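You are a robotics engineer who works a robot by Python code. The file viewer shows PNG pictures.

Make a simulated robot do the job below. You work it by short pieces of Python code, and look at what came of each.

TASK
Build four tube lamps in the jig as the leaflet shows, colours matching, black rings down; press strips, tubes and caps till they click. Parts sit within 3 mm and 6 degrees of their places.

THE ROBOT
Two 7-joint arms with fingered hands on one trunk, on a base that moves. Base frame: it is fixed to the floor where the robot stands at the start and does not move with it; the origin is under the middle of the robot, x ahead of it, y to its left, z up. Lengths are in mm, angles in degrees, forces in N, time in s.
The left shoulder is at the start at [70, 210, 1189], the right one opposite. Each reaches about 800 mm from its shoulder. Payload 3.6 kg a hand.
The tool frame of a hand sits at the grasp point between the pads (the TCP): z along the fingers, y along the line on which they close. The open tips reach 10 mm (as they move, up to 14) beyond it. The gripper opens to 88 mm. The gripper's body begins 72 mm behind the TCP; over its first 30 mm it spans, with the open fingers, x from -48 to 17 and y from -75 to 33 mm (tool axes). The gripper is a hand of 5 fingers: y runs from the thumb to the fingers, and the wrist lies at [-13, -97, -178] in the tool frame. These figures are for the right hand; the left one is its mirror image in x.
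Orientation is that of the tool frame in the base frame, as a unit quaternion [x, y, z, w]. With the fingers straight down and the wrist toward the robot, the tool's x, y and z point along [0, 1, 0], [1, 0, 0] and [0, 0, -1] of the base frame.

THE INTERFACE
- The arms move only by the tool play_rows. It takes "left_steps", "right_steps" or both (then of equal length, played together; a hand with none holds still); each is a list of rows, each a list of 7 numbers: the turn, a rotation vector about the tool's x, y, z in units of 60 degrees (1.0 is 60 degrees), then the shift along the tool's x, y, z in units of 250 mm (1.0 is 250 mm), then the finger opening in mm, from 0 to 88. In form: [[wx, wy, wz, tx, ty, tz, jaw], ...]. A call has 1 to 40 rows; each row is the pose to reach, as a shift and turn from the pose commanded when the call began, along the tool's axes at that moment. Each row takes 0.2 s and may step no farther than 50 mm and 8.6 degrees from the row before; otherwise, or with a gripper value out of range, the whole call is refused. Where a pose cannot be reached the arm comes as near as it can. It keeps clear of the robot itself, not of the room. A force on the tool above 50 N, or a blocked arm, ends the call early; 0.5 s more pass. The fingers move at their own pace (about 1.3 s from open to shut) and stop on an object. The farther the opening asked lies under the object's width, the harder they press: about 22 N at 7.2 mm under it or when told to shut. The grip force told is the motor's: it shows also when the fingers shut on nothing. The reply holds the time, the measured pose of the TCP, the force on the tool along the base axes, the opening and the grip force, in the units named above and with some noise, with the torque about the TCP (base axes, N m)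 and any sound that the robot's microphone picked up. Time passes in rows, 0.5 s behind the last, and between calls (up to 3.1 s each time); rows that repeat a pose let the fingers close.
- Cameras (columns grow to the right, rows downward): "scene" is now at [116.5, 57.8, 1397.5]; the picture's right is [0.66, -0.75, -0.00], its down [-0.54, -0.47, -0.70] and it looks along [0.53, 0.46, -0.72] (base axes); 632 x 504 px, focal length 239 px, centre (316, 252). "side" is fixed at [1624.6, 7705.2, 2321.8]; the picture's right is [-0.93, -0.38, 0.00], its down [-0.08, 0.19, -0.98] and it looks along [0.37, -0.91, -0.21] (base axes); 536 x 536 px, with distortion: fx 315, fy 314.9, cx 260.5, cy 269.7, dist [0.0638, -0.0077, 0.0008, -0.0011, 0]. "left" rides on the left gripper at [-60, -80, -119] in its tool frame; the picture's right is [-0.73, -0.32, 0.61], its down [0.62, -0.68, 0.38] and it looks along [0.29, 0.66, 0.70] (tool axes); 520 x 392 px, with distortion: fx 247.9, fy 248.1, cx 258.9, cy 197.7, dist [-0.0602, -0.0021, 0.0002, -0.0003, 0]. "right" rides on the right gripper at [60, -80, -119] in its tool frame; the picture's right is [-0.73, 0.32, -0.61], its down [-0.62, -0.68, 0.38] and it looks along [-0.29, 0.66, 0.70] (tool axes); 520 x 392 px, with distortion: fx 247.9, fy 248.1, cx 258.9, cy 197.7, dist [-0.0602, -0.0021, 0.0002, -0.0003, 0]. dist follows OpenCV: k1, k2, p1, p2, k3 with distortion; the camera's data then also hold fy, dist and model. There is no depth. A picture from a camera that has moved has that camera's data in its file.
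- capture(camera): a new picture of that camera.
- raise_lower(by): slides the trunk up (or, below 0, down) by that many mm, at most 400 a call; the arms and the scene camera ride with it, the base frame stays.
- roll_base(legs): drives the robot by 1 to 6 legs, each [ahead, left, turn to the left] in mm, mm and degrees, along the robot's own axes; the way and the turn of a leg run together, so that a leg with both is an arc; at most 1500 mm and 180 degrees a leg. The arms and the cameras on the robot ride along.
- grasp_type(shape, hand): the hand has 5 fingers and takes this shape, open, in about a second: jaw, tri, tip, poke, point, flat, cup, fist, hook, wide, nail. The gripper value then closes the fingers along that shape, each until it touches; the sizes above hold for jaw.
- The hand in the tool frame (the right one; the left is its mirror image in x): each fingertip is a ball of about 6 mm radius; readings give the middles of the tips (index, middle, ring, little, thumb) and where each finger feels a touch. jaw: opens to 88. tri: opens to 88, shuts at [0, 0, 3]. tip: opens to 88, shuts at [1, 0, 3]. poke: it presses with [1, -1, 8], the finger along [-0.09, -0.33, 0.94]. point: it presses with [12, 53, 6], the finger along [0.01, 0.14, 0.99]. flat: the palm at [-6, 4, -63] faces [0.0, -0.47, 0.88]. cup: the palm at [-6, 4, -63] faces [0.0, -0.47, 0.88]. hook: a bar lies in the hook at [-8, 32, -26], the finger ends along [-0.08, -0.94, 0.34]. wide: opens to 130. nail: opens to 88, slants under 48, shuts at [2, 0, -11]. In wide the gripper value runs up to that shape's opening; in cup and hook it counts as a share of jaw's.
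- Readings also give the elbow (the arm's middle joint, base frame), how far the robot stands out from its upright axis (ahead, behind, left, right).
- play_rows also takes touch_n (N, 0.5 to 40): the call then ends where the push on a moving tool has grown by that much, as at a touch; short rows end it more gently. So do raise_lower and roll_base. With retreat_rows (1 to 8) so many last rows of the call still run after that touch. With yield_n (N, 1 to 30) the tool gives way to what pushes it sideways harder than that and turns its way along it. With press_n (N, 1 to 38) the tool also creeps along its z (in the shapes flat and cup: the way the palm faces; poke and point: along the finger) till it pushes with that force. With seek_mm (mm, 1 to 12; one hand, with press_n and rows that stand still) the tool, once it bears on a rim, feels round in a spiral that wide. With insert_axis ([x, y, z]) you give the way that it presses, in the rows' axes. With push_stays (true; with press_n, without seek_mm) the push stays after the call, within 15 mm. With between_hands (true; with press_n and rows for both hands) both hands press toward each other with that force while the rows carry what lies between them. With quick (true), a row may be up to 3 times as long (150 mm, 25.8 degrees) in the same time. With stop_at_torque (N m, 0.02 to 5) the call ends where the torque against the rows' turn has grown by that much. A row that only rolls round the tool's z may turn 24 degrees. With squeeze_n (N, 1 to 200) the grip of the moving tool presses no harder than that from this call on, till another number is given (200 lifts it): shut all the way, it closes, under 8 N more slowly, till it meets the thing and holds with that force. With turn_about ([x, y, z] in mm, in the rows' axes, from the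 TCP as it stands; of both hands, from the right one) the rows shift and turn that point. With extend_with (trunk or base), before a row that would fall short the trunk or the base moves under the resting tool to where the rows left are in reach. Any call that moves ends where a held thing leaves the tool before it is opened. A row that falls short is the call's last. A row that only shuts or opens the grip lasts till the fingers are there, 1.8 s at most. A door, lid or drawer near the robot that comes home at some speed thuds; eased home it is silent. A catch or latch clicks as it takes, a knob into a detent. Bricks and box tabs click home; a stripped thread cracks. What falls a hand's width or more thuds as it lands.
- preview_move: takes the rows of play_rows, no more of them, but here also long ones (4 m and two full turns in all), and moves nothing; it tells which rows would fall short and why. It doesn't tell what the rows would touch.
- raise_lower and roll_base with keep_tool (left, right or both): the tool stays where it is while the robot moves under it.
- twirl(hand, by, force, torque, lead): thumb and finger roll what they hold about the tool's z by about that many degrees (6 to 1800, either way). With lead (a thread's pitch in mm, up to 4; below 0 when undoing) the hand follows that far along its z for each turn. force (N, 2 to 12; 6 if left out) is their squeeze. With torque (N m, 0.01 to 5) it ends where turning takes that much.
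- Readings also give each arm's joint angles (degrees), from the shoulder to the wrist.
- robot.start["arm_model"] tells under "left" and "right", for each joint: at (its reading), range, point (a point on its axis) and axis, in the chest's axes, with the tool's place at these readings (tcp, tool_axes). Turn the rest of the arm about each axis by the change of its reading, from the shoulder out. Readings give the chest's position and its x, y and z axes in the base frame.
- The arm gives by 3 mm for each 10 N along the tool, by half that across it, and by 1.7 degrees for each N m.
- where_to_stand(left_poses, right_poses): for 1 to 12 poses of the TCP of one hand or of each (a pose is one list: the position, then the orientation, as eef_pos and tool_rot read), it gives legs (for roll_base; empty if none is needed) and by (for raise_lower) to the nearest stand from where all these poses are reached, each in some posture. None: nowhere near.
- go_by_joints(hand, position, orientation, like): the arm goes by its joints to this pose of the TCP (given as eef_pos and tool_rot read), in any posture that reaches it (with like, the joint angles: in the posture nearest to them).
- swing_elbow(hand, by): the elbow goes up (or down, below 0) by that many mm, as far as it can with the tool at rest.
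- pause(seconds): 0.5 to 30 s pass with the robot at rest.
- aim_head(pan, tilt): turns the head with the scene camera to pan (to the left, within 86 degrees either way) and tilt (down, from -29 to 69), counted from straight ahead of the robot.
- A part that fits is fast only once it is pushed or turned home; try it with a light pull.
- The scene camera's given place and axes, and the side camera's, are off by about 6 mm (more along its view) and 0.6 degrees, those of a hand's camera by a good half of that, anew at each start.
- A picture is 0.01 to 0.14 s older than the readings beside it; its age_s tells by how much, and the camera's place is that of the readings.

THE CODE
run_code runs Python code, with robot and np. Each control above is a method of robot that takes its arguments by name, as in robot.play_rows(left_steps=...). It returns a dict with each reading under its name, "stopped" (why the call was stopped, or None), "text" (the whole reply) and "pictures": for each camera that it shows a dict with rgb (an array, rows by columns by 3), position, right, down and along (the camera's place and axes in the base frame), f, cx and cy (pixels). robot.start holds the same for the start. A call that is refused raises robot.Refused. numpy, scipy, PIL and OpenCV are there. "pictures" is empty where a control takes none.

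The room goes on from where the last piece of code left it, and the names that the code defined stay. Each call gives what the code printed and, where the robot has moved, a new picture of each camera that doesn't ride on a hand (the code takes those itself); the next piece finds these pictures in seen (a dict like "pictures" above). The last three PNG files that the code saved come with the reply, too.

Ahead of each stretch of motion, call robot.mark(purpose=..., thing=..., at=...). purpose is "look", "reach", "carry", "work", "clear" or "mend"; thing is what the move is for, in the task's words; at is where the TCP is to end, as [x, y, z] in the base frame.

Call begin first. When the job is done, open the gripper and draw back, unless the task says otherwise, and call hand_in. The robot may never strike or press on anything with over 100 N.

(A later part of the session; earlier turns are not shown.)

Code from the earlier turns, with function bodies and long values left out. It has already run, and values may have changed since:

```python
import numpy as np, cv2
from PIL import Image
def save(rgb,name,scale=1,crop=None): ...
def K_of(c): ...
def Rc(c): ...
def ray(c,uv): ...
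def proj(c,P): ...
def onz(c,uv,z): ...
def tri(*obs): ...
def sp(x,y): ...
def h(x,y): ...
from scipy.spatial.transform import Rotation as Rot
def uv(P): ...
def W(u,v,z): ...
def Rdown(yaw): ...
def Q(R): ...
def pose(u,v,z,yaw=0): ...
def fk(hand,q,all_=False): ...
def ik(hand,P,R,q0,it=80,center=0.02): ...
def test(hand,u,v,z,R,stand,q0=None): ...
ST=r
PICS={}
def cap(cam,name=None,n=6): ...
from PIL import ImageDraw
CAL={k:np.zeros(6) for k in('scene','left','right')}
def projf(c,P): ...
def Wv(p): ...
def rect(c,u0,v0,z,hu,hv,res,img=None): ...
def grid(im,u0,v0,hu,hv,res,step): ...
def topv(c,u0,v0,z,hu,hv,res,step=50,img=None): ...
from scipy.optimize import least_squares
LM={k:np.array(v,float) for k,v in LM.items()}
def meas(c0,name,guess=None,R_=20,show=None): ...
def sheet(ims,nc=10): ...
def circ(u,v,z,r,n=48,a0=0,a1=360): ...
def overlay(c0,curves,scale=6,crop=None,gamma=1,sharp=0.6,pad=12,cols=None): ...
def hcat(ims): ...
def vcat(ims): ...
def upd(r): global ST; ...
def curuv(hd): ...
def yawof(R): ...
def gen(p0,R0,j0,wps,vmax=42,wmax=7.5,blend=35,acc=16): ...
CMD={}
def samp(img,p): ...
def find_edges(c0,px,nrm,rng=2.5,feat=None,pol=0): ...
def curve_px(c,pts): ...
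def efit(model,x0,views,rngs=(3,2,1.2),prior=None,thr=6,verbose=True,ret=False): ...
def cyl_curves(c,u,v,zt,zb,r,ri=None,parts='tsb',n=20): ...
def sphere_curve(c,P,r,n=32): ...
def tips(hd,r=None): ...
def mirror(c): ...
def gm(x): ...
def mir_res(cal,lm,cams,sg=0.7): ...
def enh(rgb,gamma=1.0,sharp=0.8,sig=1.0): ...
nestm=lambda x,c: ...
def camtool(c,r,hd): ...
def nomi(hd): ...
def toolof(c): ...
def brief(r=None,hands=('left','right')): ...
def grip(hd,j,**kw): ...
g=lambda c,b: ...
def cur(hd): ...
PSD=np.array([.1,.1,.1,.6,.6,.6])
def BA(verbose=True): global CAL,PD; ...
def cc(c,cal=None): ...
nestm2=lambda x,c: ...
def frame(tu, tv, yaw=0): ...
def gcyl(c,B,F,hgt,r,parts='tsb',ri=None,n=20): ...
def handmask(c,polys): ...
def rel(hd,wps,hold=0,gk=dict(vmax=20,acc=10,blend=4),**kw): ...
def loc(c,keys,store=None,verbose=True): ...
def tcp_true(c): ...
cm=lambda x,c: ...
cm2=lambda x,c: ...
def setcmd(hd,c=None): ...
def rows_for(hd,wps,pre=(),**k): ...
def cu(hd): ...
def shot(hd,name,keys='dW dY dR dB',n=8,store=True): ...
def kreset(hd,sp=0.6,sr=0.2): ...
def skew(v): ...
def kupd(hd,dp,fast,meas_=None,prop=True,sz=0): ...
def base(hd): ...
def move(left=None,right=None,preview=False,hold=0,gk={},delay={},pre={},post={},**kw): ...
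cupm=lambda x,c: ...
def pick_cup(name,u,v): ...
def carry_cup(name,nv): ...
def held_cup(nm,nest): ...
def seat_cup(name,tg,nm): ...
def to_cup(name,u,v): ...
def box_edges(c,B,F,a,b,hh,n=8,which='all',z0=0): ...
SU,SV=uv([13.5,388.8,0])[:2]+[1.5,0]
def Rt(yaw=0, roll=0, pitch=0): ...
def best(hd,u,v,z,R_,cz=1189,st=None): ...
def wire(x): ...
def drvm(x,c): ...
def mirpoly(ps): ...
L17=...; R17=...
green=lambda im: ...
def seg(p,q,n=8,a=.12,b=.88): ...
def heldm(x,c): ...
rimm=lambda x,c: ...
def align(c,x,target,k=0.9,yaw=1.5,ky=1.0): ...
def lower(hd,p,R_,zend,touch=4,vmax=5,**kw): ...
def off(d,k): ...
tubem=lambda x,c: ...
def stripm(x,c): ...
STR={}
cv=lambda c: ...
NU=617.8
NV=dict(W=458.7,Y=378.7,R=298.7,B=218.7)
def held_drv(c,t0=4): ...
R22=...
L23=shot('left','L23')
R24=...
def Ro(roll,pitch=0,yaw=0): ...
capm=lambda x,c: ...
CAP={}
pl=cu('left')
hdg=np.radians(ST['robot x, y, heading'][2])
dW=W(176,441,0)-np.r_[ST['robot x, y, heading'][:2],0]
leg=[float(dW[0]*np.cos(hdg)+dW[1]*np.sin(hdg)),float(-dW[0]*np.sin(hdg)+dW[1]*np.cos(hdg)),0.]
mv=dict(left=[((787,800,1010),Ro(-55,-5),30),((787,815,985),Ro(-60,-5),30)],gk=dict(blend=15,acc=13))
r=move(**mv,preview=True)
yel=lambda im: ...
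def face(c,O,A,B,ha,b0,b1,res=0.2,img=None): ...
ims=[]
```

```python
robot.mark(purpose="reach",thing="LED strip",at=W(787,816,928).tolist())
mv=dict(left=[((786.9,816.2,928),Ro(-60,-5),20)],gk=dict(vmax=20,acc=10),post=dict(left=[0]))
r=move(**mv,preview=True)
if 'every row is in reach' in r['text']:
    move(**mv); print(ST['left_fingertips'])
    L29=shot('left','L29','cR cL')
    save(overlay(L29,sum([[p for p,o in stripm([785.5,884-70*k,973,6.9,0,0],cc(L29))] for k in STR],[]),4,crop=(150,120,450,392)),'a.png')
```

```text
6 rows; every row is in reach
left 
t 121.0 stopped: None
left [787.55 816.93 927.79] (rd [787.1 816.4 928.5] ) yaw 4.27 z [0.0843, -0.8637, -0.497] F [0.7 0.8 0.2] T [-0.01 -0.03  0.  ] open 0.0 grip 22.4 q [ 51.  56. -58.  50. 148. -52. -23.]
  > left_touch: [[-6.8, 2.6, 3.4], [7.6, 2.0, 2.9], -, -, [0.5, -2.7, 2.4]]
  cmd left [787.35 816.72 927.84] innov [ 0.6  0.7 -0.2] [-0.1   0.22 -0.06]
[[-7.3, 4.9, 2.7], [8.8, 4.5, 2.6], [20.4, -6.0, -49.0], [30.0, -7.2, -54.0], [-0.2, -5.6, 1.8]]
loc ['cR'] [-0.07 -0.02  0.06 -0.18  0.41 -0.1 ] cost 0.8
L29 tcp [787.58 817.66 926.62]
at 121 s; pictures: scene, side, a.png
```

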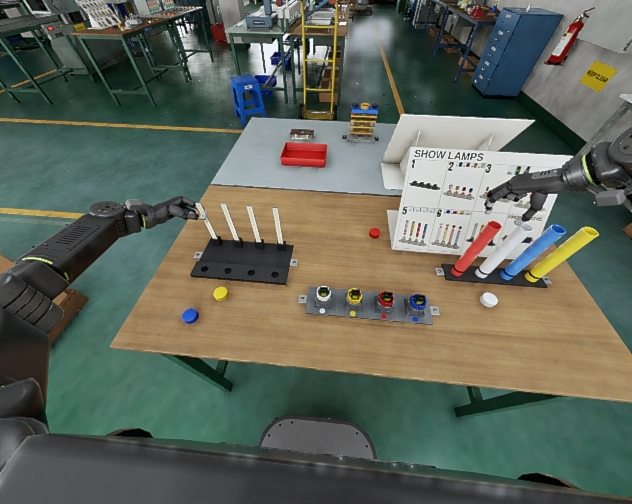

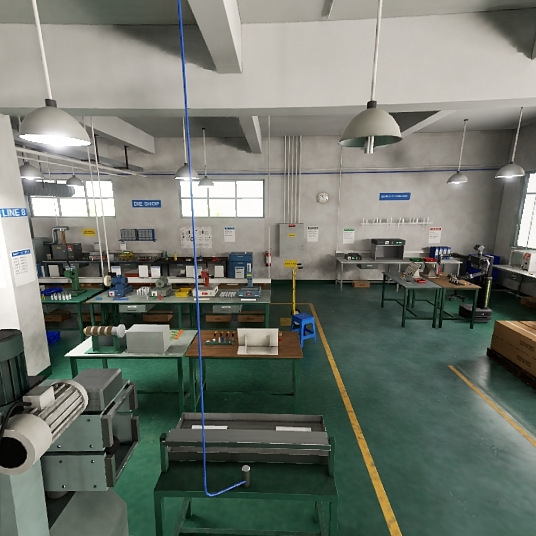

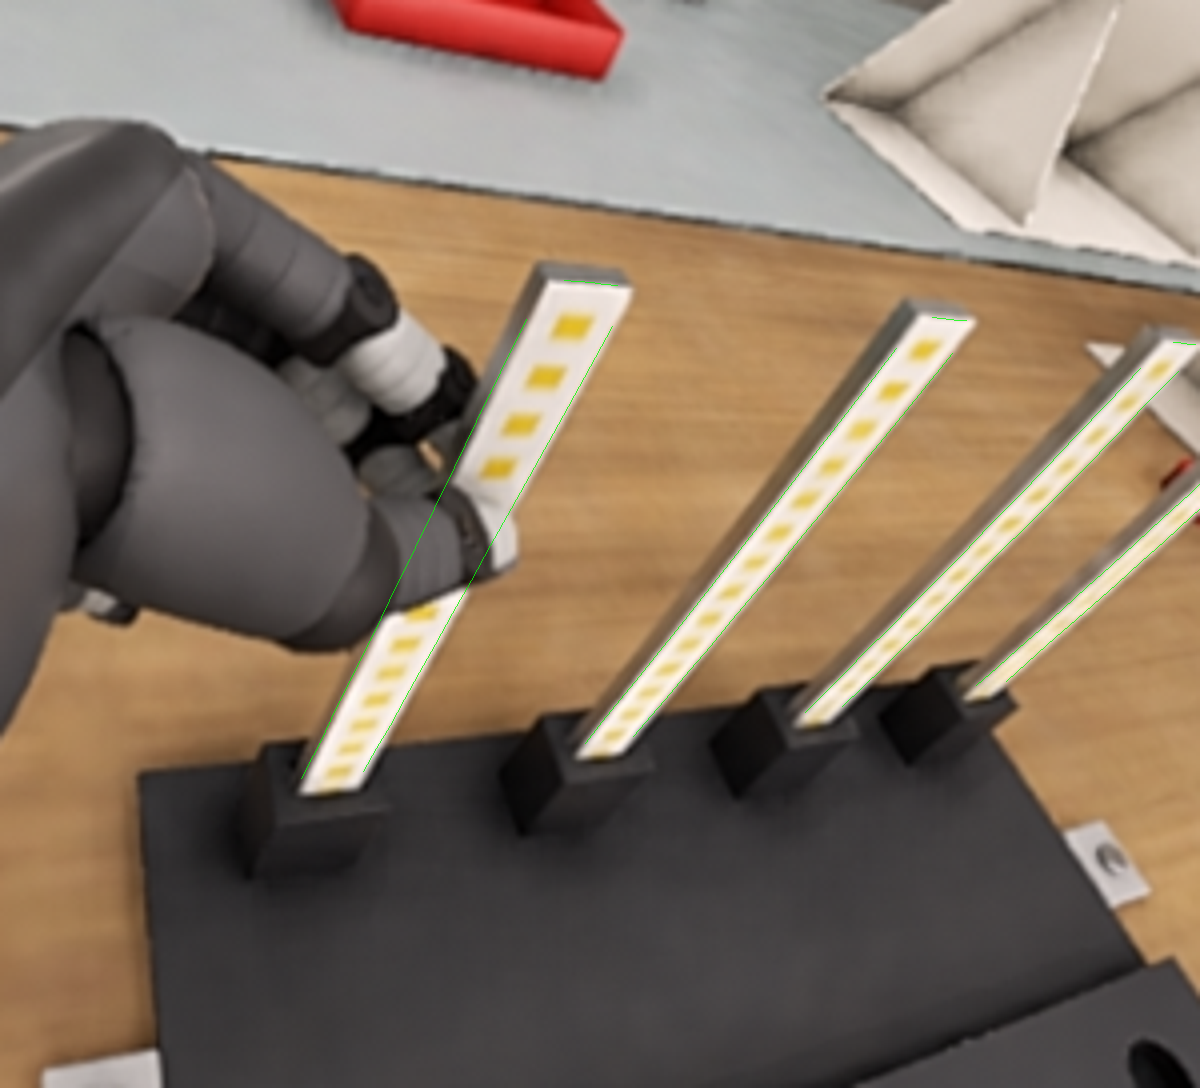

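```python
def carry_strip(k,nm,R_=None,tcp=(0,2.6,997)):
    pl=cu('left'); R0_=CMD['left'][1]; R_=Ro(-60,-5) if R_ is None else R_; u,v,z=NU+tcp[0],NV[k]+tcp[1],tcp[2]
    robot.mark(purpose="carry",thing="LED strip to the %s lamp"%nm,at=W(u,v,z).tolist())
    mv=dict(left=[((pl[0],pl[1],pl[2]+55),R0_,None),((690,pl[1]-35,z+10),R_,None),((u,v,z+10),R_,None),((u,v,z),R_,None)],gk=dict(blend=[18,45,9],acc=12))
    r=move(**mv,preview=True)
    if 'every row is in reach' in r['text']: move(**mv); return True
if carry_strip('B','blue'):
    L30=shot('left','L30'); R30=shot('right','R30','dW dY dR jR tL')
    save(hcat([enh(L30['rgb']),enh(R30['rgb'])[:,:200]]),'a.png',2.4)
```

```text
21 rows; every row is in reach
left 
t 126.6 stopped: None
left [618.07 221.94 997.14] (rd [618.1 221.4 997.8] ) yaw 4.22 z [0.0837, -0.8631, -0.4981] F [-0.9 -0.   0. ] T [ 0.01 -0.01  0.  ] open 0.0 grip 21.5 q [ 44.   4. -71. 108.   1. -61. 114.]
  > left_touch: [[-8.9, 1.5, 2.6], [7.0, 2.7, 3.3], -, -, [-0.9, -3.4, 1.6]]
  cmd left [617.86 221.58 997.13] innov [0.3 0.6 0.1] [-0.02  0.2  -0.12]
loc [] [0. 0. 0. 0. 0. 0.] cost 0.0
L30 tcp [618.05 222.44 996.47]
loc ['dR', 'jR', 'tL'] [ 0.03 -0.01  0.   -0.29 -0.21  0.21] cost 1.2
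R30 tcp [ 746.94   71.7  1032.68]
at 127 s; pictures: scene, side, a.png
```

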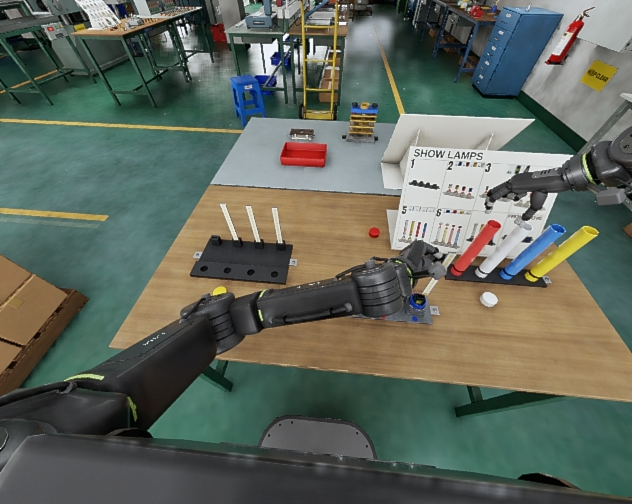

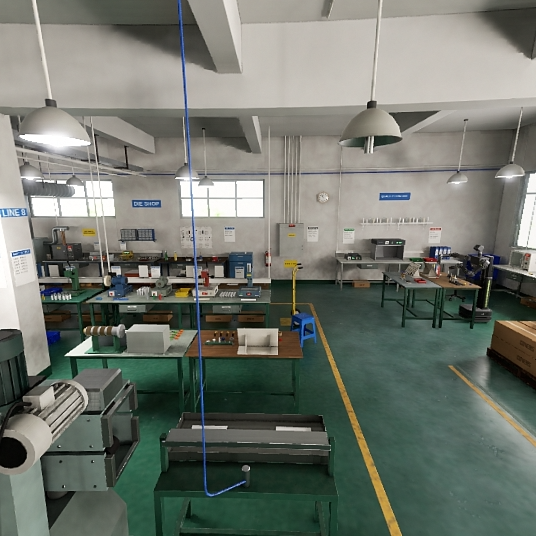

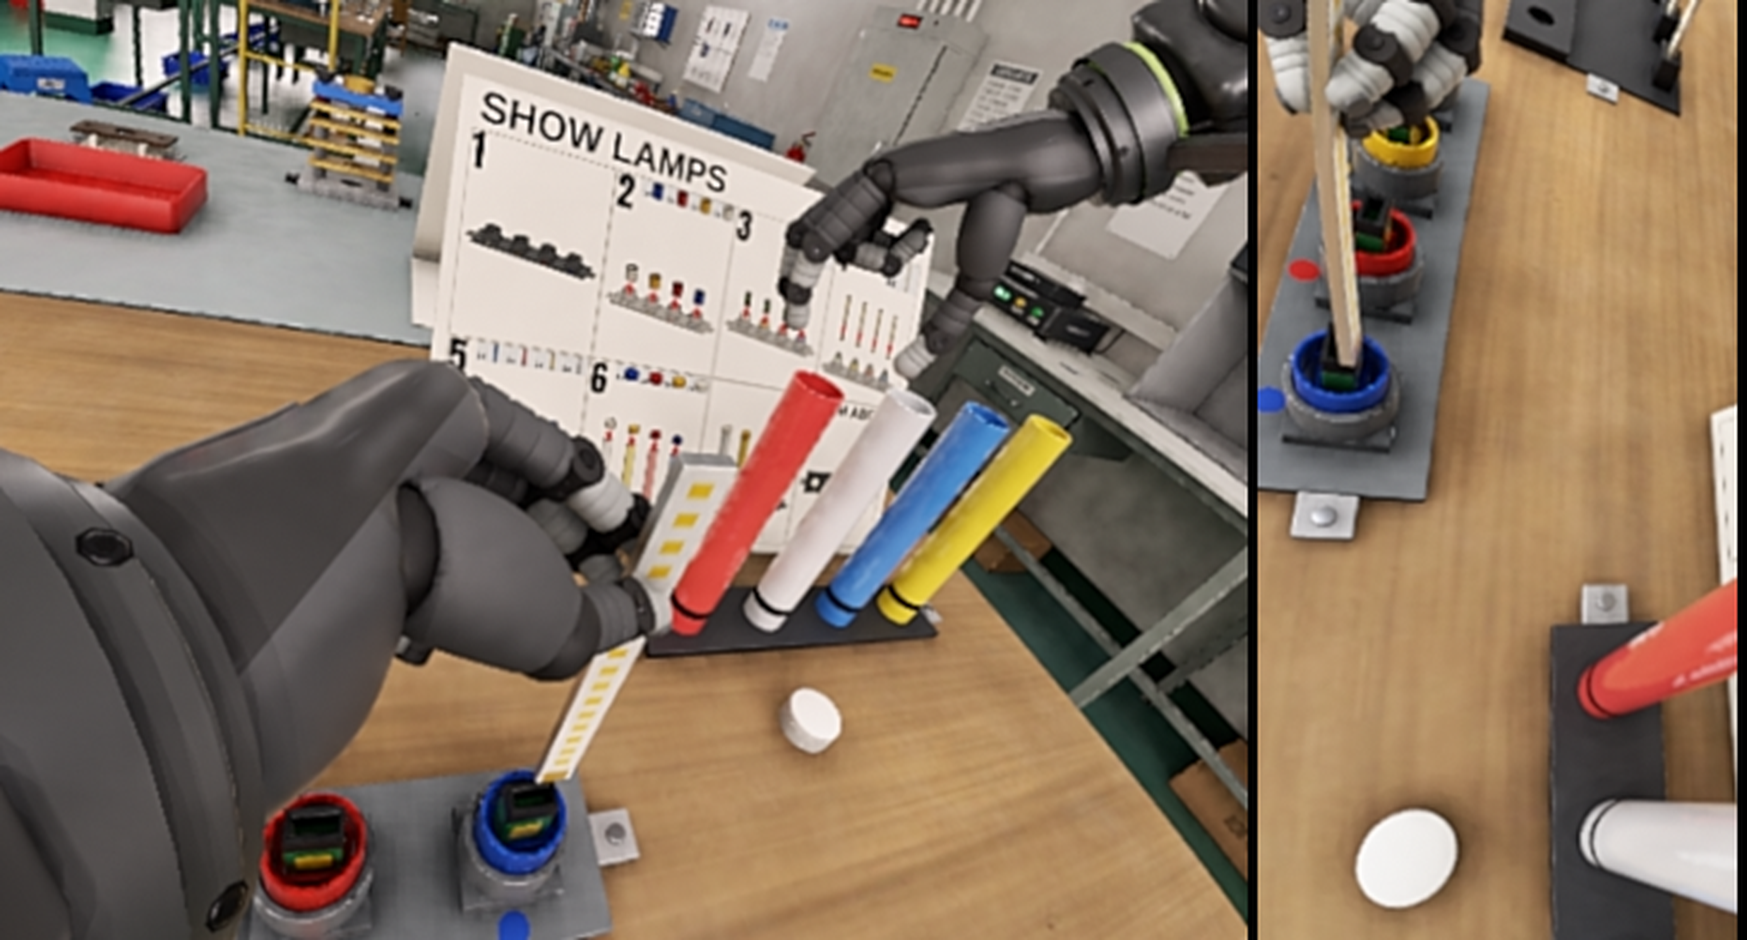

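```python
def locrim(c,ks,keys=''):
    """locate picture with dots/tabs and the cups' outer rims"""
    loc(c,keys,verbose=False); pd0=c['pd'].copy(); ob={}
    for k in keys.split():
        p0=projf(cc(c),Wv(LM[k]))
        if 12<p0[0]<508 and 12<p0[1]<380:
            try:
                px,p=meas(c,k)
                if np.linalg.norm(p-LM[k])<2: ob[k]=px
            except Exception: pass
    x=pd0
    for rng in(2,1.2):
        d=cc(c,CAL[c['cam']]+x); M=[]
        for k in ks:
            pts=circ(NU,NV[k],836.0,22.2,40,0,351); p,n=curve_px(d,pts); e,w=find_edges(c,p,n,rng); 
            pts2=circ(NU,NV[k],850.2,18.2,40,0,351); p,n2=curve_px(d,pts2); e2,w2=find_edges(c,p,n2,rng); M.append((pts2,e2,n2,w2>12))
        def f(x):
            d=cc(c,CAL[c['cam']]+x)
            return np.concatenate([(((projf(d,Wv(P))-e)*n).sum(1))[m]/0.8 for P,e,n,m in M]+[(projf(d,Wv(LM[k]))-px)/.25 for k,px in ob.items()]+[x/PSD])
        x=least_squares(f,x,loss='cauchy').x
    c['pd']=x; print('locrim',list(ob),x,tcp_true(c)[0])
loc(L30,'jR','L30'); print(tcp_true(L30)[0])
HS=166.
def stripm2(x,c):
    F=frame(x[3],x[4],x[5]); H=x[6] if len(x)>6 else HS; w=6.9;t=2.0; mn={'feat':lambda im:im.min(-1)}
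    if c['cam']=='left':
        L_=[(seg([-t,s*w,0],[-t,s*w,H*.5],14,.03,.95),mn) for s in(1,-1)]+[(seg([-t,s*w,H-32],[-t,s*w,H],8,.05,.95),mn) for s in(1,-1)]+[(seg([-t,w,H],[-t,-w,H],6,.2,.8),mn),(seg([-t,w,0],[-t,-w,0],6,.15,.85),{})]
        for i in range(3):
            for dz in(-2.3,2.3): L_.append((seg([-t,2.6,H-7.5-9.6*i+dz],[-t,-2.6,H-7.5-9.6*i+dz],3,.25,.75),{'feat':yel,'pol':1 if dz>0 else -1,'w':.7}))
    else:
        L_=[(seg([-t,-w,0],[-t,-w,H*.62],16,.03,.95),{}),(seg([t,w,0],[t,w,H*.62],16,.03,.95),{}),(seg([-t,-w,0],[t,-w,0],3,.25,.75),{})]
    return [(p@F.T+x[:3],o) for p,o in L_]
# first guess from four clicked corners
def corners(x,H=HS): return np.array([[-2,6.9,H],[-2,-6.9,H],[-2,6.9,0],[-2,-6.9,0]])@frame(*x[3:6]).T+x[:3]
px=np.array([[683,463],[738,466],[536,782],[571,779]])/2.4-.3
t=tcp_true(L30)[0]
s=least_squares(lambda x:np.r_[(projf(cc(L30),Wv(corners(x,x[6])))-px).ravel(),(x[:3]+frame(*x[3:6])@[0,0,x[6]-47.5]-(t+[0.3,-3,-1.5]))/[1,1,1],(x[6]-166)/3,x[5]/4],[618,215,875,0,0,0,166]); print(s.x,s.fun.round(1))
x=efit(stripm2,s.x,[L30],prior=[3,3,3,3,3,4,3],rngs=(1.5,1.2,1))
x2=efit(stripm2,x,[L30,R30],prior=[3,3,3,3,3,4,3],rngs=(1.5,1.2,1))
save(hcat([overlay(c,[p for p,o in stripm2(x2,cc(c))]+[circ(NU,NV['B'],850.2,18.2)],6,gamma=.7) for c in(L30,R30)]),'a.png')
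save(hcat([topv(c,NU,NV[k],865.3,20,20,0.1,5,img=enh(c['rgb'],0.45,0.8)) for c,k in((L30,'B'),(R24,'B'),(L30,'R'),(L23,'R'))]),'b.png')
```

```text
loc ['jR'] [-0.02 -0.01  0.01 -0.06  0.09 -0.06] cost 0.0
[617.94 222.53 996.38]
[621.75 212.52 877.01  -2.1    2.8   -0.78 165.74] [-0.3 -0.1 -0.2 -0.1  0.   0.3 -0.4 -0.5 -0.8 -1.2  0.2 -0.1 -0.2]
fit [621.13 213.55 877.6   -2.88   2.9   -1.09 167.13] sd [0.91 0.76 2.21 0.45 0.34 0.84 2.18] n 63 med px 0.07
fit [622.59 212.3  874.16  -2.78   2.84  -2.39 169.32] sd [0.26 0.25 0.73 0.16 0.14 0.66 0.92] n 79 med px 0.12
at 127 s; pictures: a.png, b.png
```

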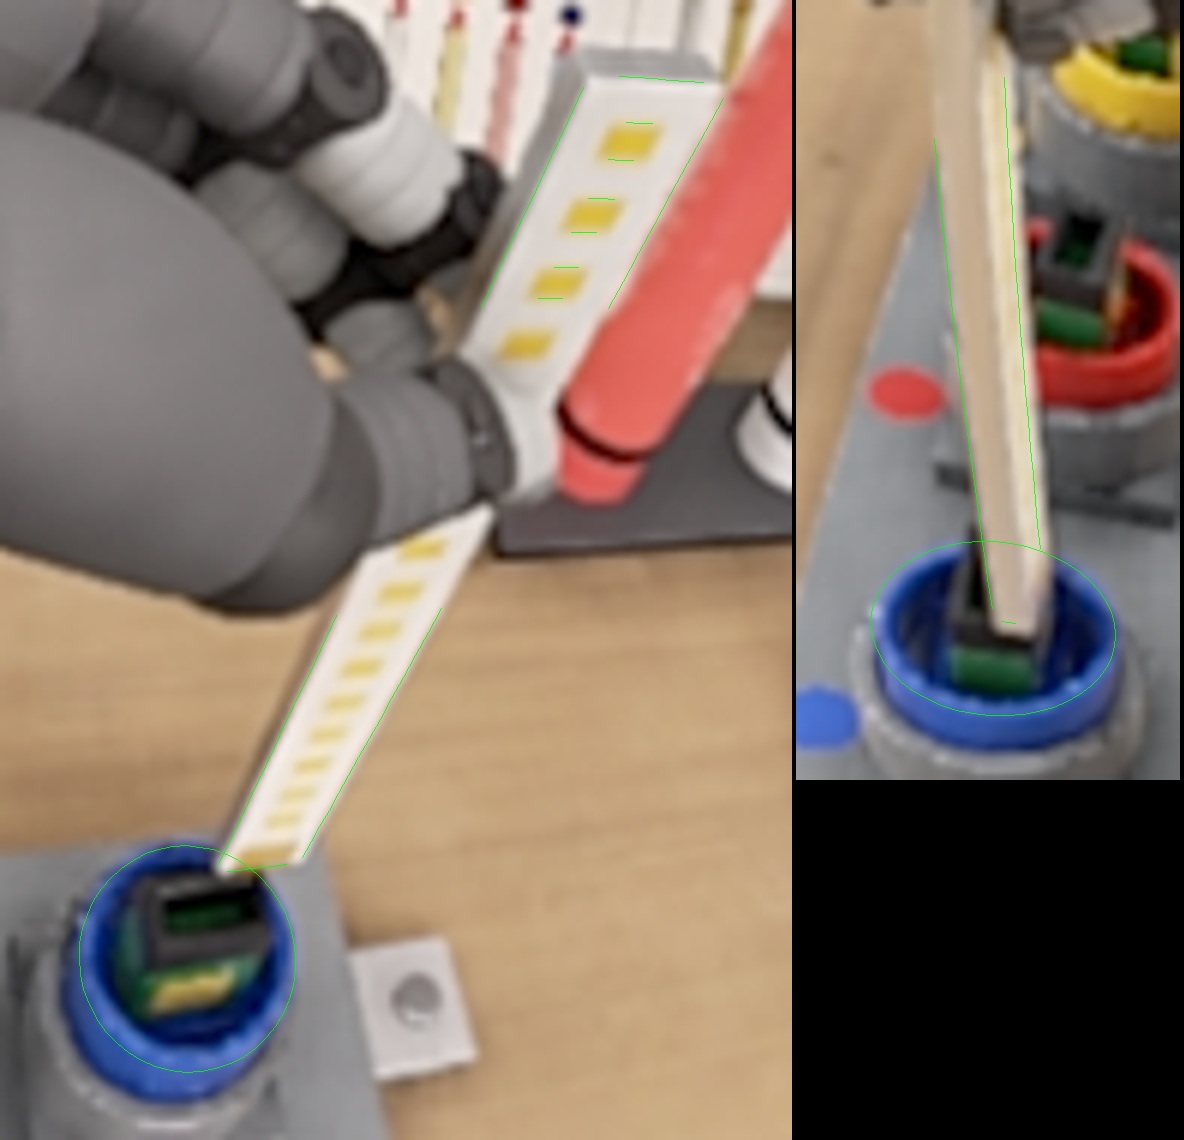

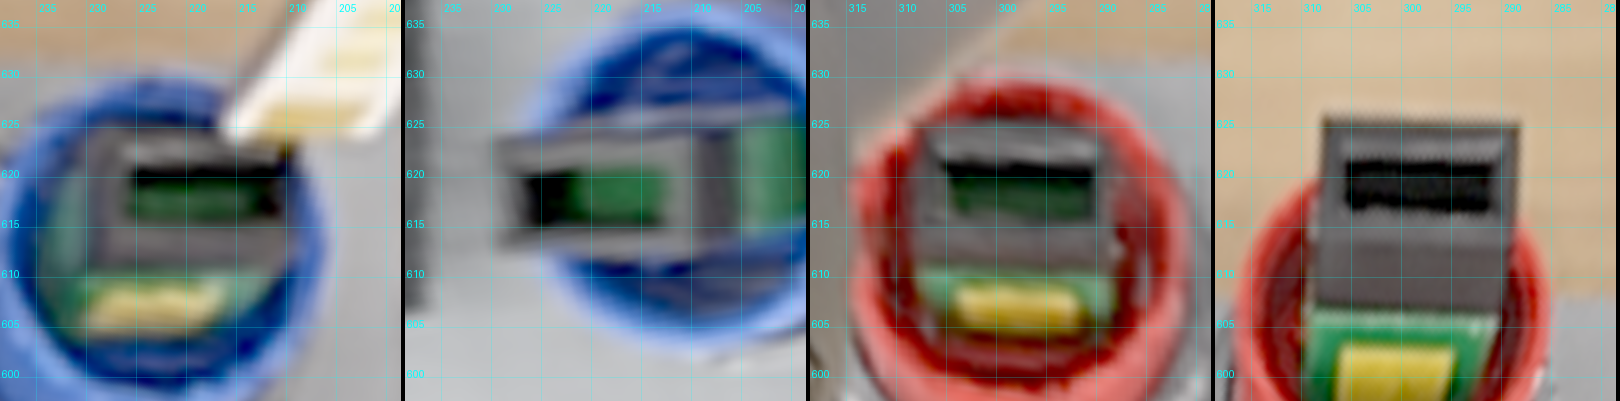

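```python
res=[]
for H0 in(169,172,175):
    x0=x2.copy(); d=ray(cc(L30),projf(cc(L30),Wv(x2[:3]))); d=uv(d); x0[:3]+=d/abs(d[2])*(H0-x2[6]); x0[6]=H0; x0[3]-=(H0-x2[6])*0.14
    res.append(efit(stripm2,x0,[L30,R30],prior=[5,5,5,5,5,3,5],rngs=(1.5,1.2,1)))
x2=res[1]
save(hcat([overlay(R30,[p for p,o in stripm2(x_,cc(R30))],8,gamma=.8) for x_ in res]+[overlay(R30,[],8,gamma=.8,crop=(10,40,70,180))]),'a.png')
def sockm(x,c):
    F=frame(0,0,x[3]); o=[]
    for (a,b,dz,w) in((2.35,7.35,-1.5,1),):
        for p,q in(([a,b],[a,-b]),([-a,b],[-a,-b]),([a,b],[-a,b]),([a,-b],[-a,-b])):
            o.append((seg([*p,dz],[*q,dz],8 if p[0]==q[0] else 4,.2,.8)@F.T+x[:3],{'feat':lambda im:im[...,0]+im[...,2],'thr':3}))
    return o
SOCK={}
for k,vs in(('B','L30 R24 R22 R21'),('R','L30 R24 R22 L23 R30')):
    SOCK[k]=efit(sockm,[618.5,NV[k],866,1],[PICS[n] for n in vs.split()],rngs=(1.5,1),prior=[2,2,2,3])
```

```text
fit [623.33 211.49 872.32  -2.59   2.65  -6.42 170.13] sd [0.12 0.16 0.35 0.12 0.1  0.46 0.44] n 98 med px 0.18
fit [623.35 211.49 872.28  -2.6    2.65  -6.39 170.19] sd [0.12 0.16 0.36 0.12 0.1  0.45 0.44] n 98 med px 0.19
fit [623.36 211.49 872.22  -2.61   2.65  -6.46 170.27] sd [0.13 0.16 0.37 0.12 0.1  0.45 0.46] n 98 med px 0.20
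fit [618.97 219.71 867.22   1.89] sd [0.06 0.18 0.15 0.97] n 65 med px 0.13
fit [618.96 298.66 867.67  -0.22] sd [0.07 0.07 0.1  0.98] n 86 med px 0.24
at 127 s; pictures: a.png
```

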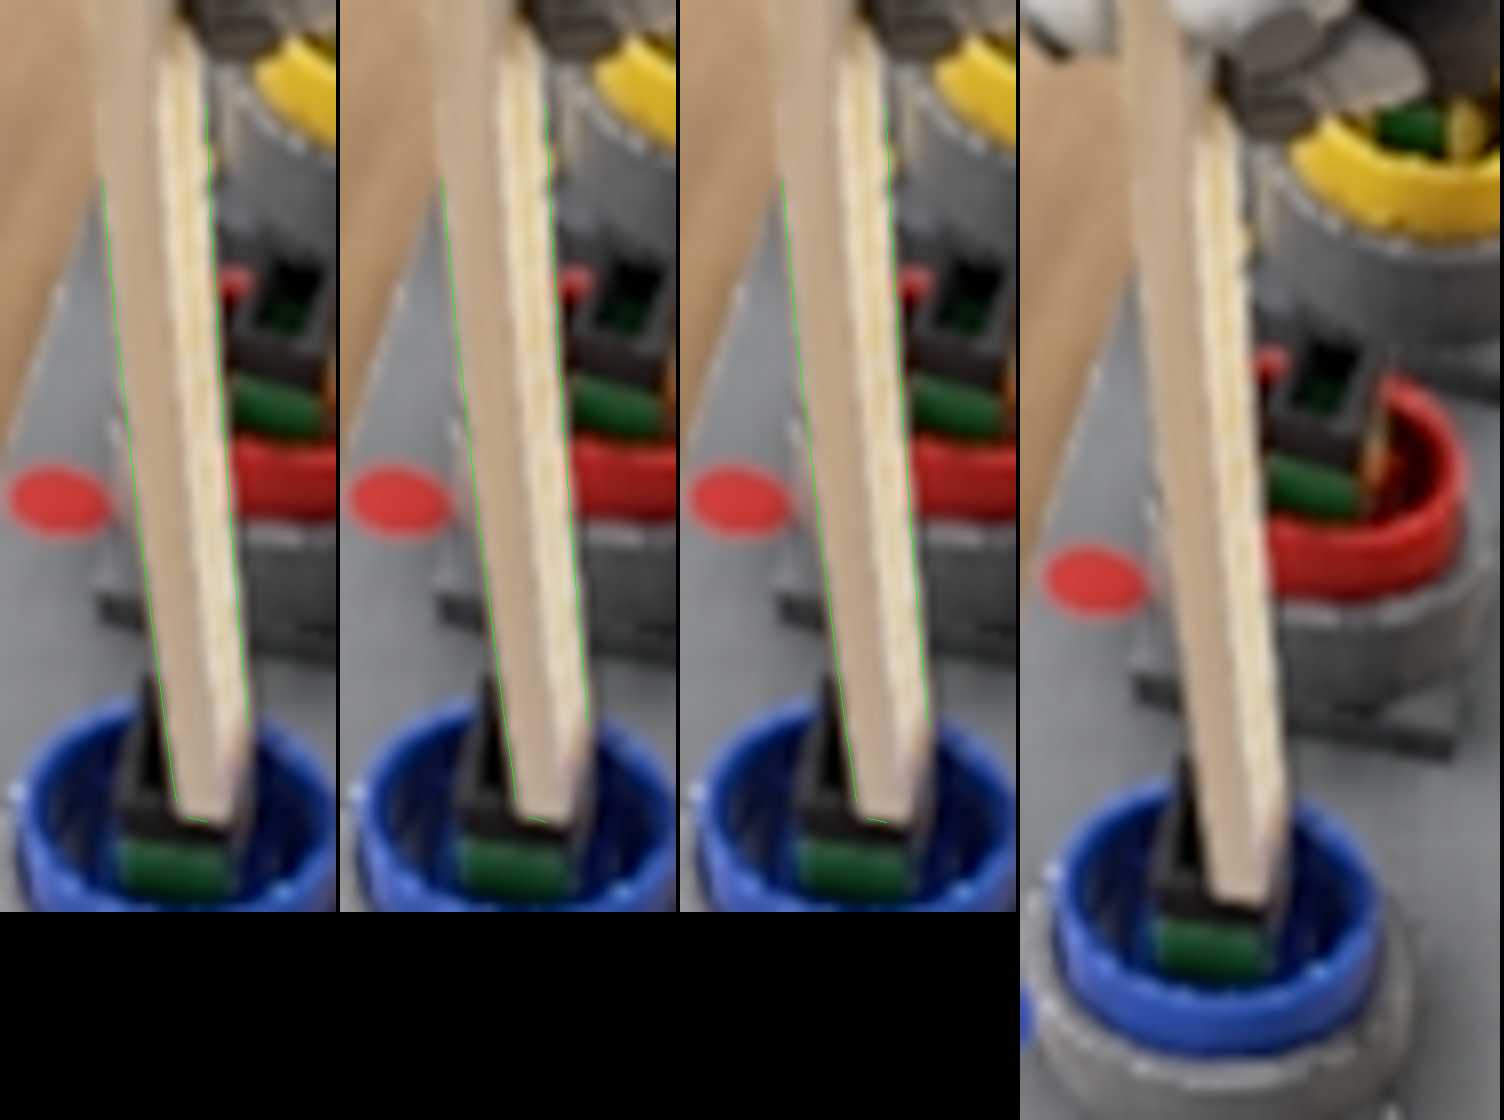

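```python
HS=170.
def stripm2(x,c):
    F=frame(x[3],x[4],x[5]); H=HS; w=6.9;t=2.0; mn={'feat':lambda im:im.min(-1)}
    if c['cam']=='left':
        L_=[(seg([-t,s*w,0],[-t,s*w,H*.5],14,.03,.95),mn) for s in(1,-1)]+[(seg([-t,s*w,H-32],[-t,s*w,H],8,.05,.95),mn) for s in(1,-1)]+[(seg([-t,w,H],[-t,-w,H],8,.15,.85),mn),(seg([-t,w,0],[-t,-w,0],6,.15,.85),{})]
        for i in range(3):
            for dz in(-2.3,2.3): L_.append((seg([-t,2.6,H-7.5-9.6*i+dz],[-t,-2.6,H-7.5-9.6*i+dz],3,.25,.75),{'feat':yel,'pol':1 if dz>0 else -1,'w':.7}))
    else:
        b=x[6]
        L_=[(seg([-t-b,-w,0],[-t-b,-w,c.get('hv',100)],16,.03,.95),{}),(seg([t+b,w,0],[t+b,w,c.get('hv',100)],16,.03,.95),{}),(seg([-t,-w,-b],[t,-w,-b],3,.25,.75),{})]
    return [(p@F.T+x[:3],o) for p,o in L_]
xs=efit(stripm2,np.r_[x2[:5],-2,.4],[L30,R30],prior=[5,5,5,5,5,3,.3],rngs=(1.5,1.2,1))
def inhand(c,x):
    t,R_=tcp_true(c); return R_.T@(x[:3]-t),R_.T@frame(*x[3:6])
def predict(c,ih):
    t,R_=tcp_true(c); F=R_@ih[1]; a=F[:,2]; tu=np.degrees(np.arctan2(a[0],a[2])); tv=np.degrees(np.arctan2(a[1],a[2]))
    F0=frame(tu,tv,0); G=F0.T@F; return np.r_[t+R_@ih[0],tu,tv,np.degrees(np.arctan2(G[1,0],G[0,0]))]
IH=inhand(L30,xs); print(IH[0])
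p,R_=align(L30,xs,(618.7,219.2,870.5),k=1,yaw=1.2,ky=1); print(p,cu('left'))
robot.mark(purpose="carry",thing="LED strip to the blue lamp",at=W(*p).tolist())
move(left=[(p,R_,None)],gk=dict(vmax=6,wmax=2,acc=4))
L31=shot('left','L31','jR'); R31=shot('right','R31','dR jR tL')
xs=efit(stripm2,np.r_[predict(L31,IH),.4],[L31,R31],prior=[2,2,2,2,2,2,.3],rngs=(2,1.2,1))
save(hcat([overlay(c,[p for p,o in stripm2(xs,cc(c))+sockm(SOCK['B'],c)],6,gamma=.6) for c in(L31,R31)]),'a.png')
```

```text
fit [623.28 211.72 872.76  -2.69   2.77  -2.82   0.51] sd [0.07 0.11 0.15 0.07 0.07 0.57 0.08] n 100 med px 0.09
[101.6   -0.42  71.46]
[618.8  223.65 994.62] [617.86 221.58 997.13]
t 127.9 stopped: None
left [619.39 223.9  994.58] (rd [618.9 223.7 995. ] ) yaw 8.34 z [0.1208, -0.831, -0.5431] F [-0.3  0.4 -0.3] T [ 0.01 -0.01  0.02] open 0.0 grip 21.9 q [ 44.   2. -70. 108.   1. -68. 114.]
  > left_touch: [[-8.3, 3.2, 2.8], [6.9, 0.3, 2.2], -, -, [-1.5, -3.6, 2.7]]
  cmd left [619.26 223.81 994.59] innov [ 0.6  0.2 -0. ] [-0.01 -0.08  0.17]
loc ['jR'] [-0.06 -0.04  0.02 -0.27  0.3  -0.17] cost 0.6
L31 tcp [619.5  224.48 993.84]
loc ['dR', 'jR', 'tL'] [ 0.15 -0.09 -0.11 -0.11 -0.13 -0.11] cost 3.9
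R31 tcp [ 746.78   71.82 1032.97]
fit [620.14 218.42 871.73  -0.41   0.67   0.84  -0.05] sd [0.15 0.3  0.3  0.14 0.15 1.14 0.16] n 52 med px 0.25
at 128 s; pictures: scene, side, a.png
```

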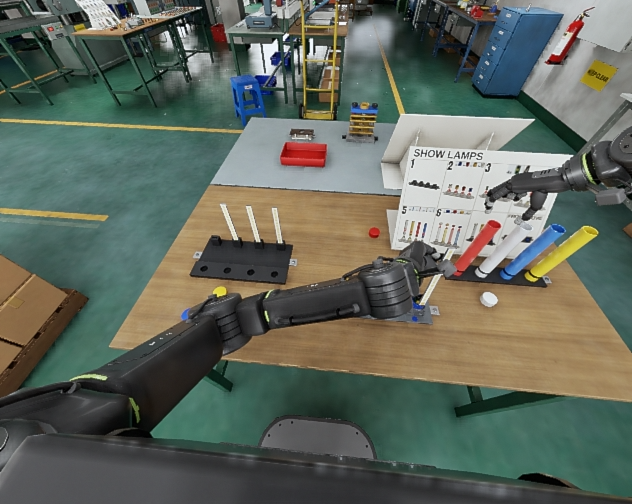

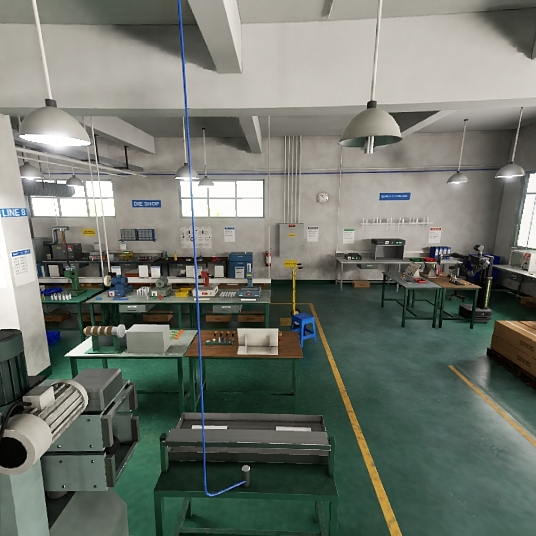

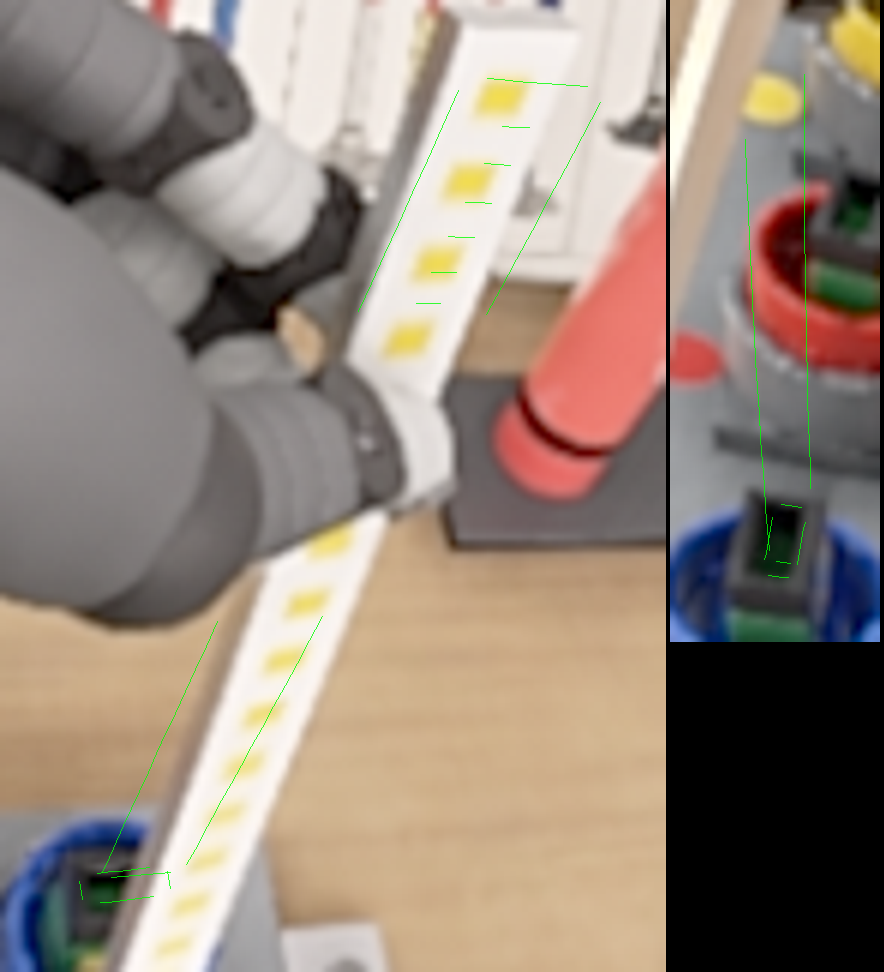

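```python
print(ST['text']); print(L30['st']['left_fingertips'],L29['st']['left_fingertips'])
L32=shot('left','L32','jR')
print(np.abs(L32['rgb']-L31['rgb']).mean())
save(hcat([enh(L31['rgb']),enh(R31['rgb'])[:,:200]]),'a.png',2.4)
S31=cap('scene','S31'); save(enh(S31['rgb']),'b.png',8,(370,225,480,335))
```

```text
time: 127.9
left_eef_pos: [505.8, 421.0, 995.0]
left_tool_rot: [0.451, 0.754, -0.246, 0.41]
left_wrist_force: [-0.4, 0.3, -0.3]
left_wrist_torque: [0.01, -0.01, 0.02]
left_opening: 0.0
left_grip_force: 21.9
left_shape: tri
left_fingertips: [[-7.8, 5.8, 3.3], [7.5, 3.6, 2.2], [21.0, -4.0, -55.1], [30.5, -4.5, -59.0], [-3.1, -7.0, 1.6]]
left_touch: [[-8.3, 3.2, 2.8], [6.9, 0.3, 2.2], -, -, [-1.5, -3.6, 2.7]]
left_joint angles: [43.6, 1.8, -70.1, 108.1, 1.1, -68.4, 114.3]
left_elbow: [218.4, 754.3, 972.5]
right_eef_pos: [679.4, 322.3, 1032.6]
right_tool_rot: [0.133, 0.991, 0.003, -0.001]
right_wrist_force: [-0.8, 0.4, 0.0]
right_wrist_torque: [0.0, 0.0, -0.01]
right_opening: 45.9
right_grip_force: 0.0
right_shape: tri
right_fingertips: [[7.2, 28.9, 3.8], [-6.7, 29.2, 2.6], [-20.8, -5.7, -45.5], [-30.7, -7.2, -51.8], [0.2, -29.9, 2.9]]
right_joint angles: [103.2, 64.2, -105.7, 73.8, 125.6, -62.9, -53.3]
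right_elbow: [393.1, 109.7, 1218.0]
left joints allow a turn about the tool's z of: [350.0, -20.0]
trunk travel left (down, up): [-727.0, 213.0]
robot x, y, heading: [12.8, 477.0, 20.3]
stands out: [622.0, 267.0, 271.0, 543.0]
chest position: [17.2, 472.5, 1191.9]
chest axes: [[0.9373, 0.3484, -0.0027], [-0.3484, 0.9373, 0.0019], [0.0032, -0.0008, 1.0]]
head pan, tilt: [5.0, 50.0]
[[-8.9, 3.8, 2.5], [6.3, 5.6, 3.0], [21.0, -4.0, -55.1], [30.5, -4.5, -59.0], [0.0, -6.6, 2.2]] [[-7.3, 4.9, 2.7], [8.8, 4.5, 2.6], [20.4, -6.0, -49.0], [30.0, -7.2, -54.0], [-0.2, -5.6, 1.8]]
loc ['jR'] [-0.06 -0.04  0.02 -0.27  0.3  -0.17] cost 0.6
L32 tcp [619.5  224.49 993.84]
3.4074686
at 128 s; pictures: a.png, b.png
```

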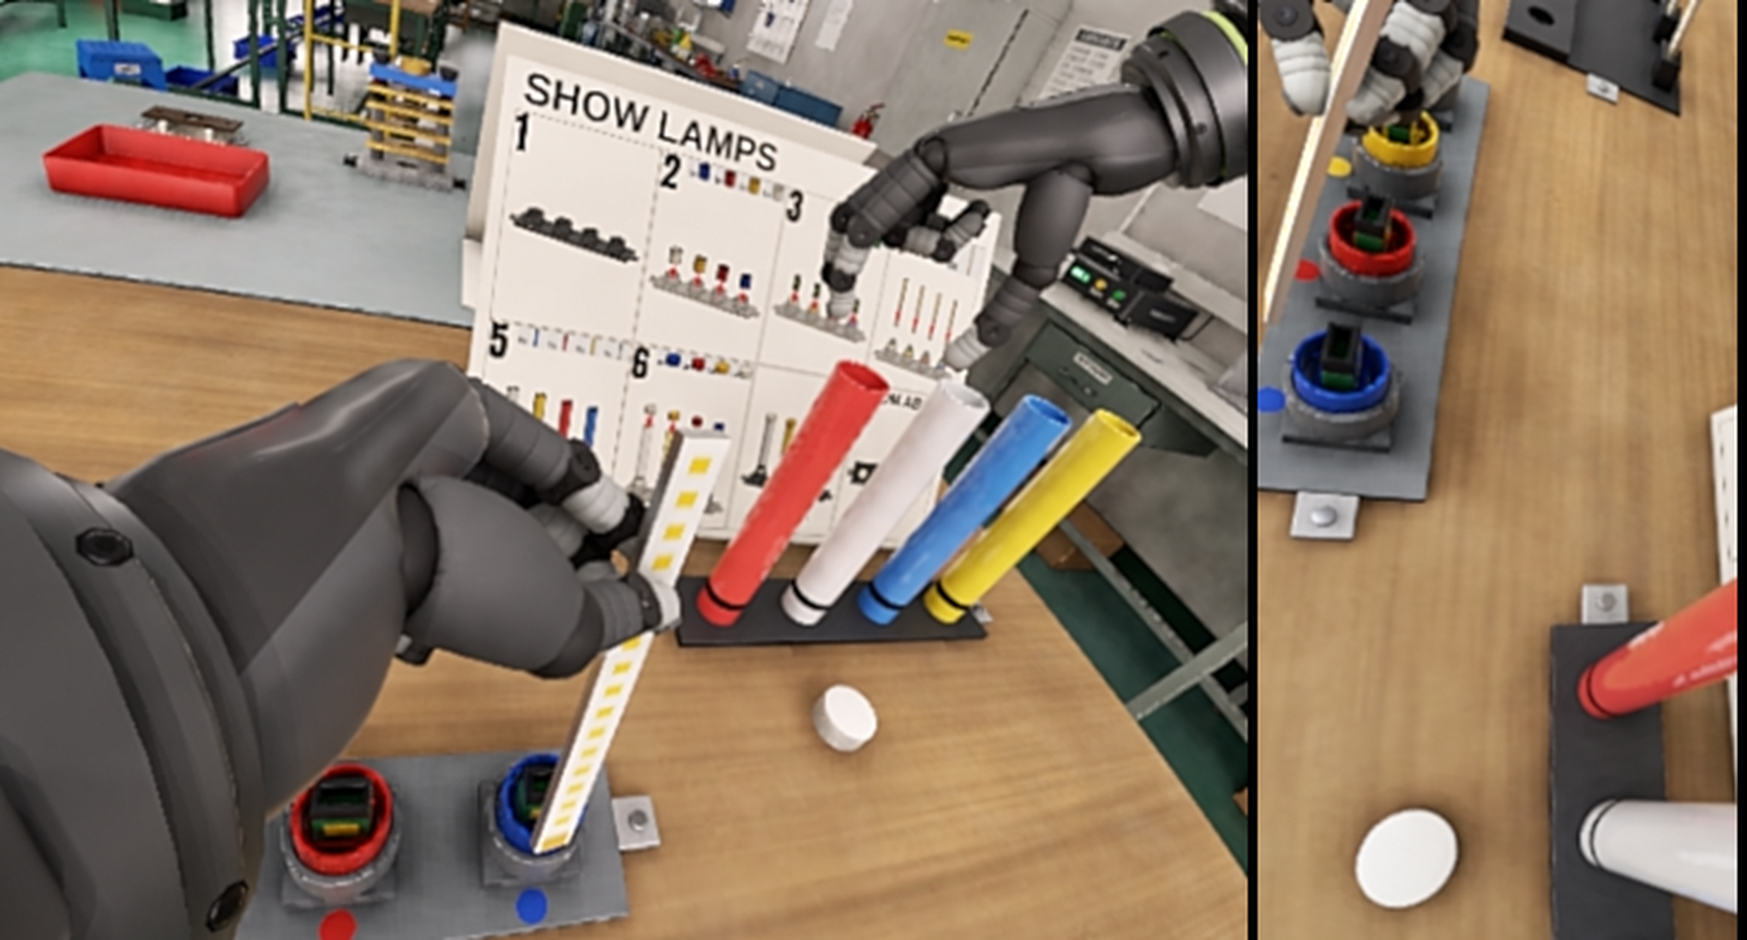

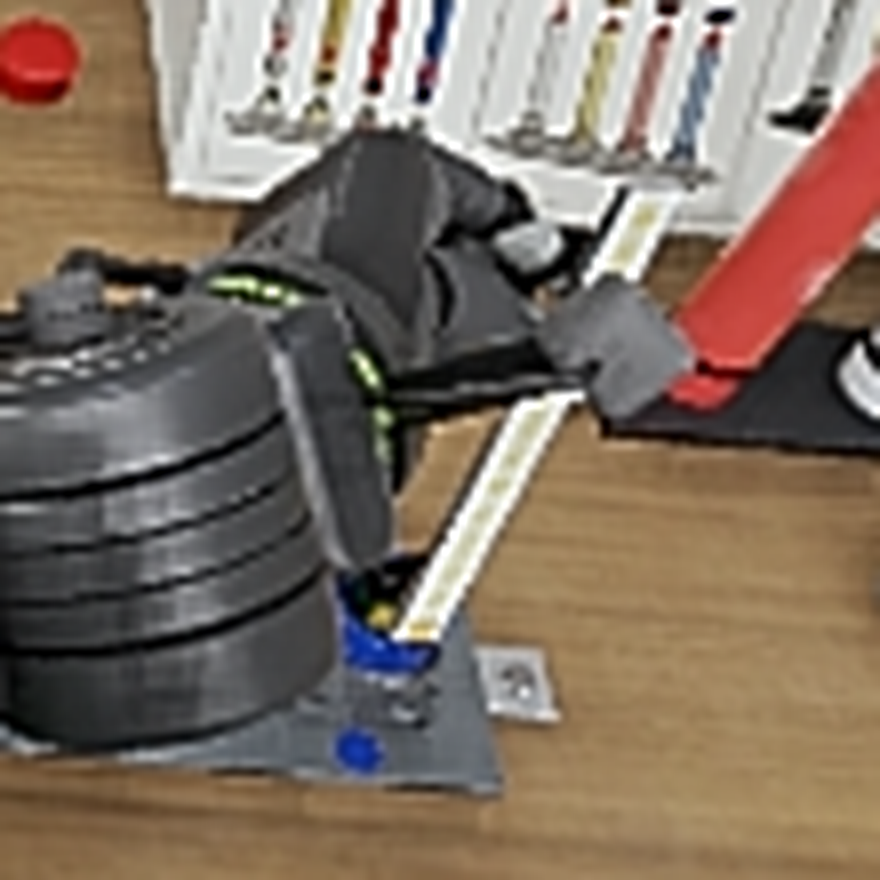

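```python
robot.mark(purpose="mend",thing="LED strip in the grip",at=W(*cu('left')).tolist())
r=upd(robot.play_rows(left_steps=[[0,0,0,0,0,0,0]]*2,squeeze_n=10)); brief(r,['left']); print(r['left_fingertips'])
L33=shot('left','L33','jR'); R33=shot('right','R33','dR jR tL')
save(hcat([enh(L33['rgb'])[150:392,170:350],enh(R33['rgb'])[:242,:120]]),'a.png',4)
```

```text
t 129.0 stopped: None
left [619.35 223.79 994.63] (rd [618.9 223.6 995. ] ) yaw 8.34 z [0.1208, -0.831, -0.543] F [-0.4  0.1 -0.1] T [ 0.01 -0.03  0.  ] open 0.0 grip 10.3 q [ 44.   2. -70. 108.   1. -68. 114.]
  > left_mean force: [0.11, 0.15, -0.02]
  > left_touch: [[-7.9, 2.3, 3.4], [5.8, 1.4, 3.3], -, -, [-2.5, -4.3, 3.5]]
  > right_mean force: [-0.06, 0.13, 0.0]
[[-7.8, 4.9, 2.7], [6.2, 4.6, 3.1], [21.0, -4.0, -55.1], [30.5, -4.5, -59.0], [-2.7, -7.2, 3.7]]
loc ['jR'] [-0.06 -0.04  0.02 -0.26  0.32 -0.18] cost 0.6
L33 tcp [619.44 224.35 993.94]
loc ['dR', 'jR', 'tL'] [-0.14  0.12  0.21 -0.45 -0.15  0.78] cost 16.7
R33 tcp [ 747.37   71.4  1032.2 ]
at 129 s; pictures: scene, side, a.png
```

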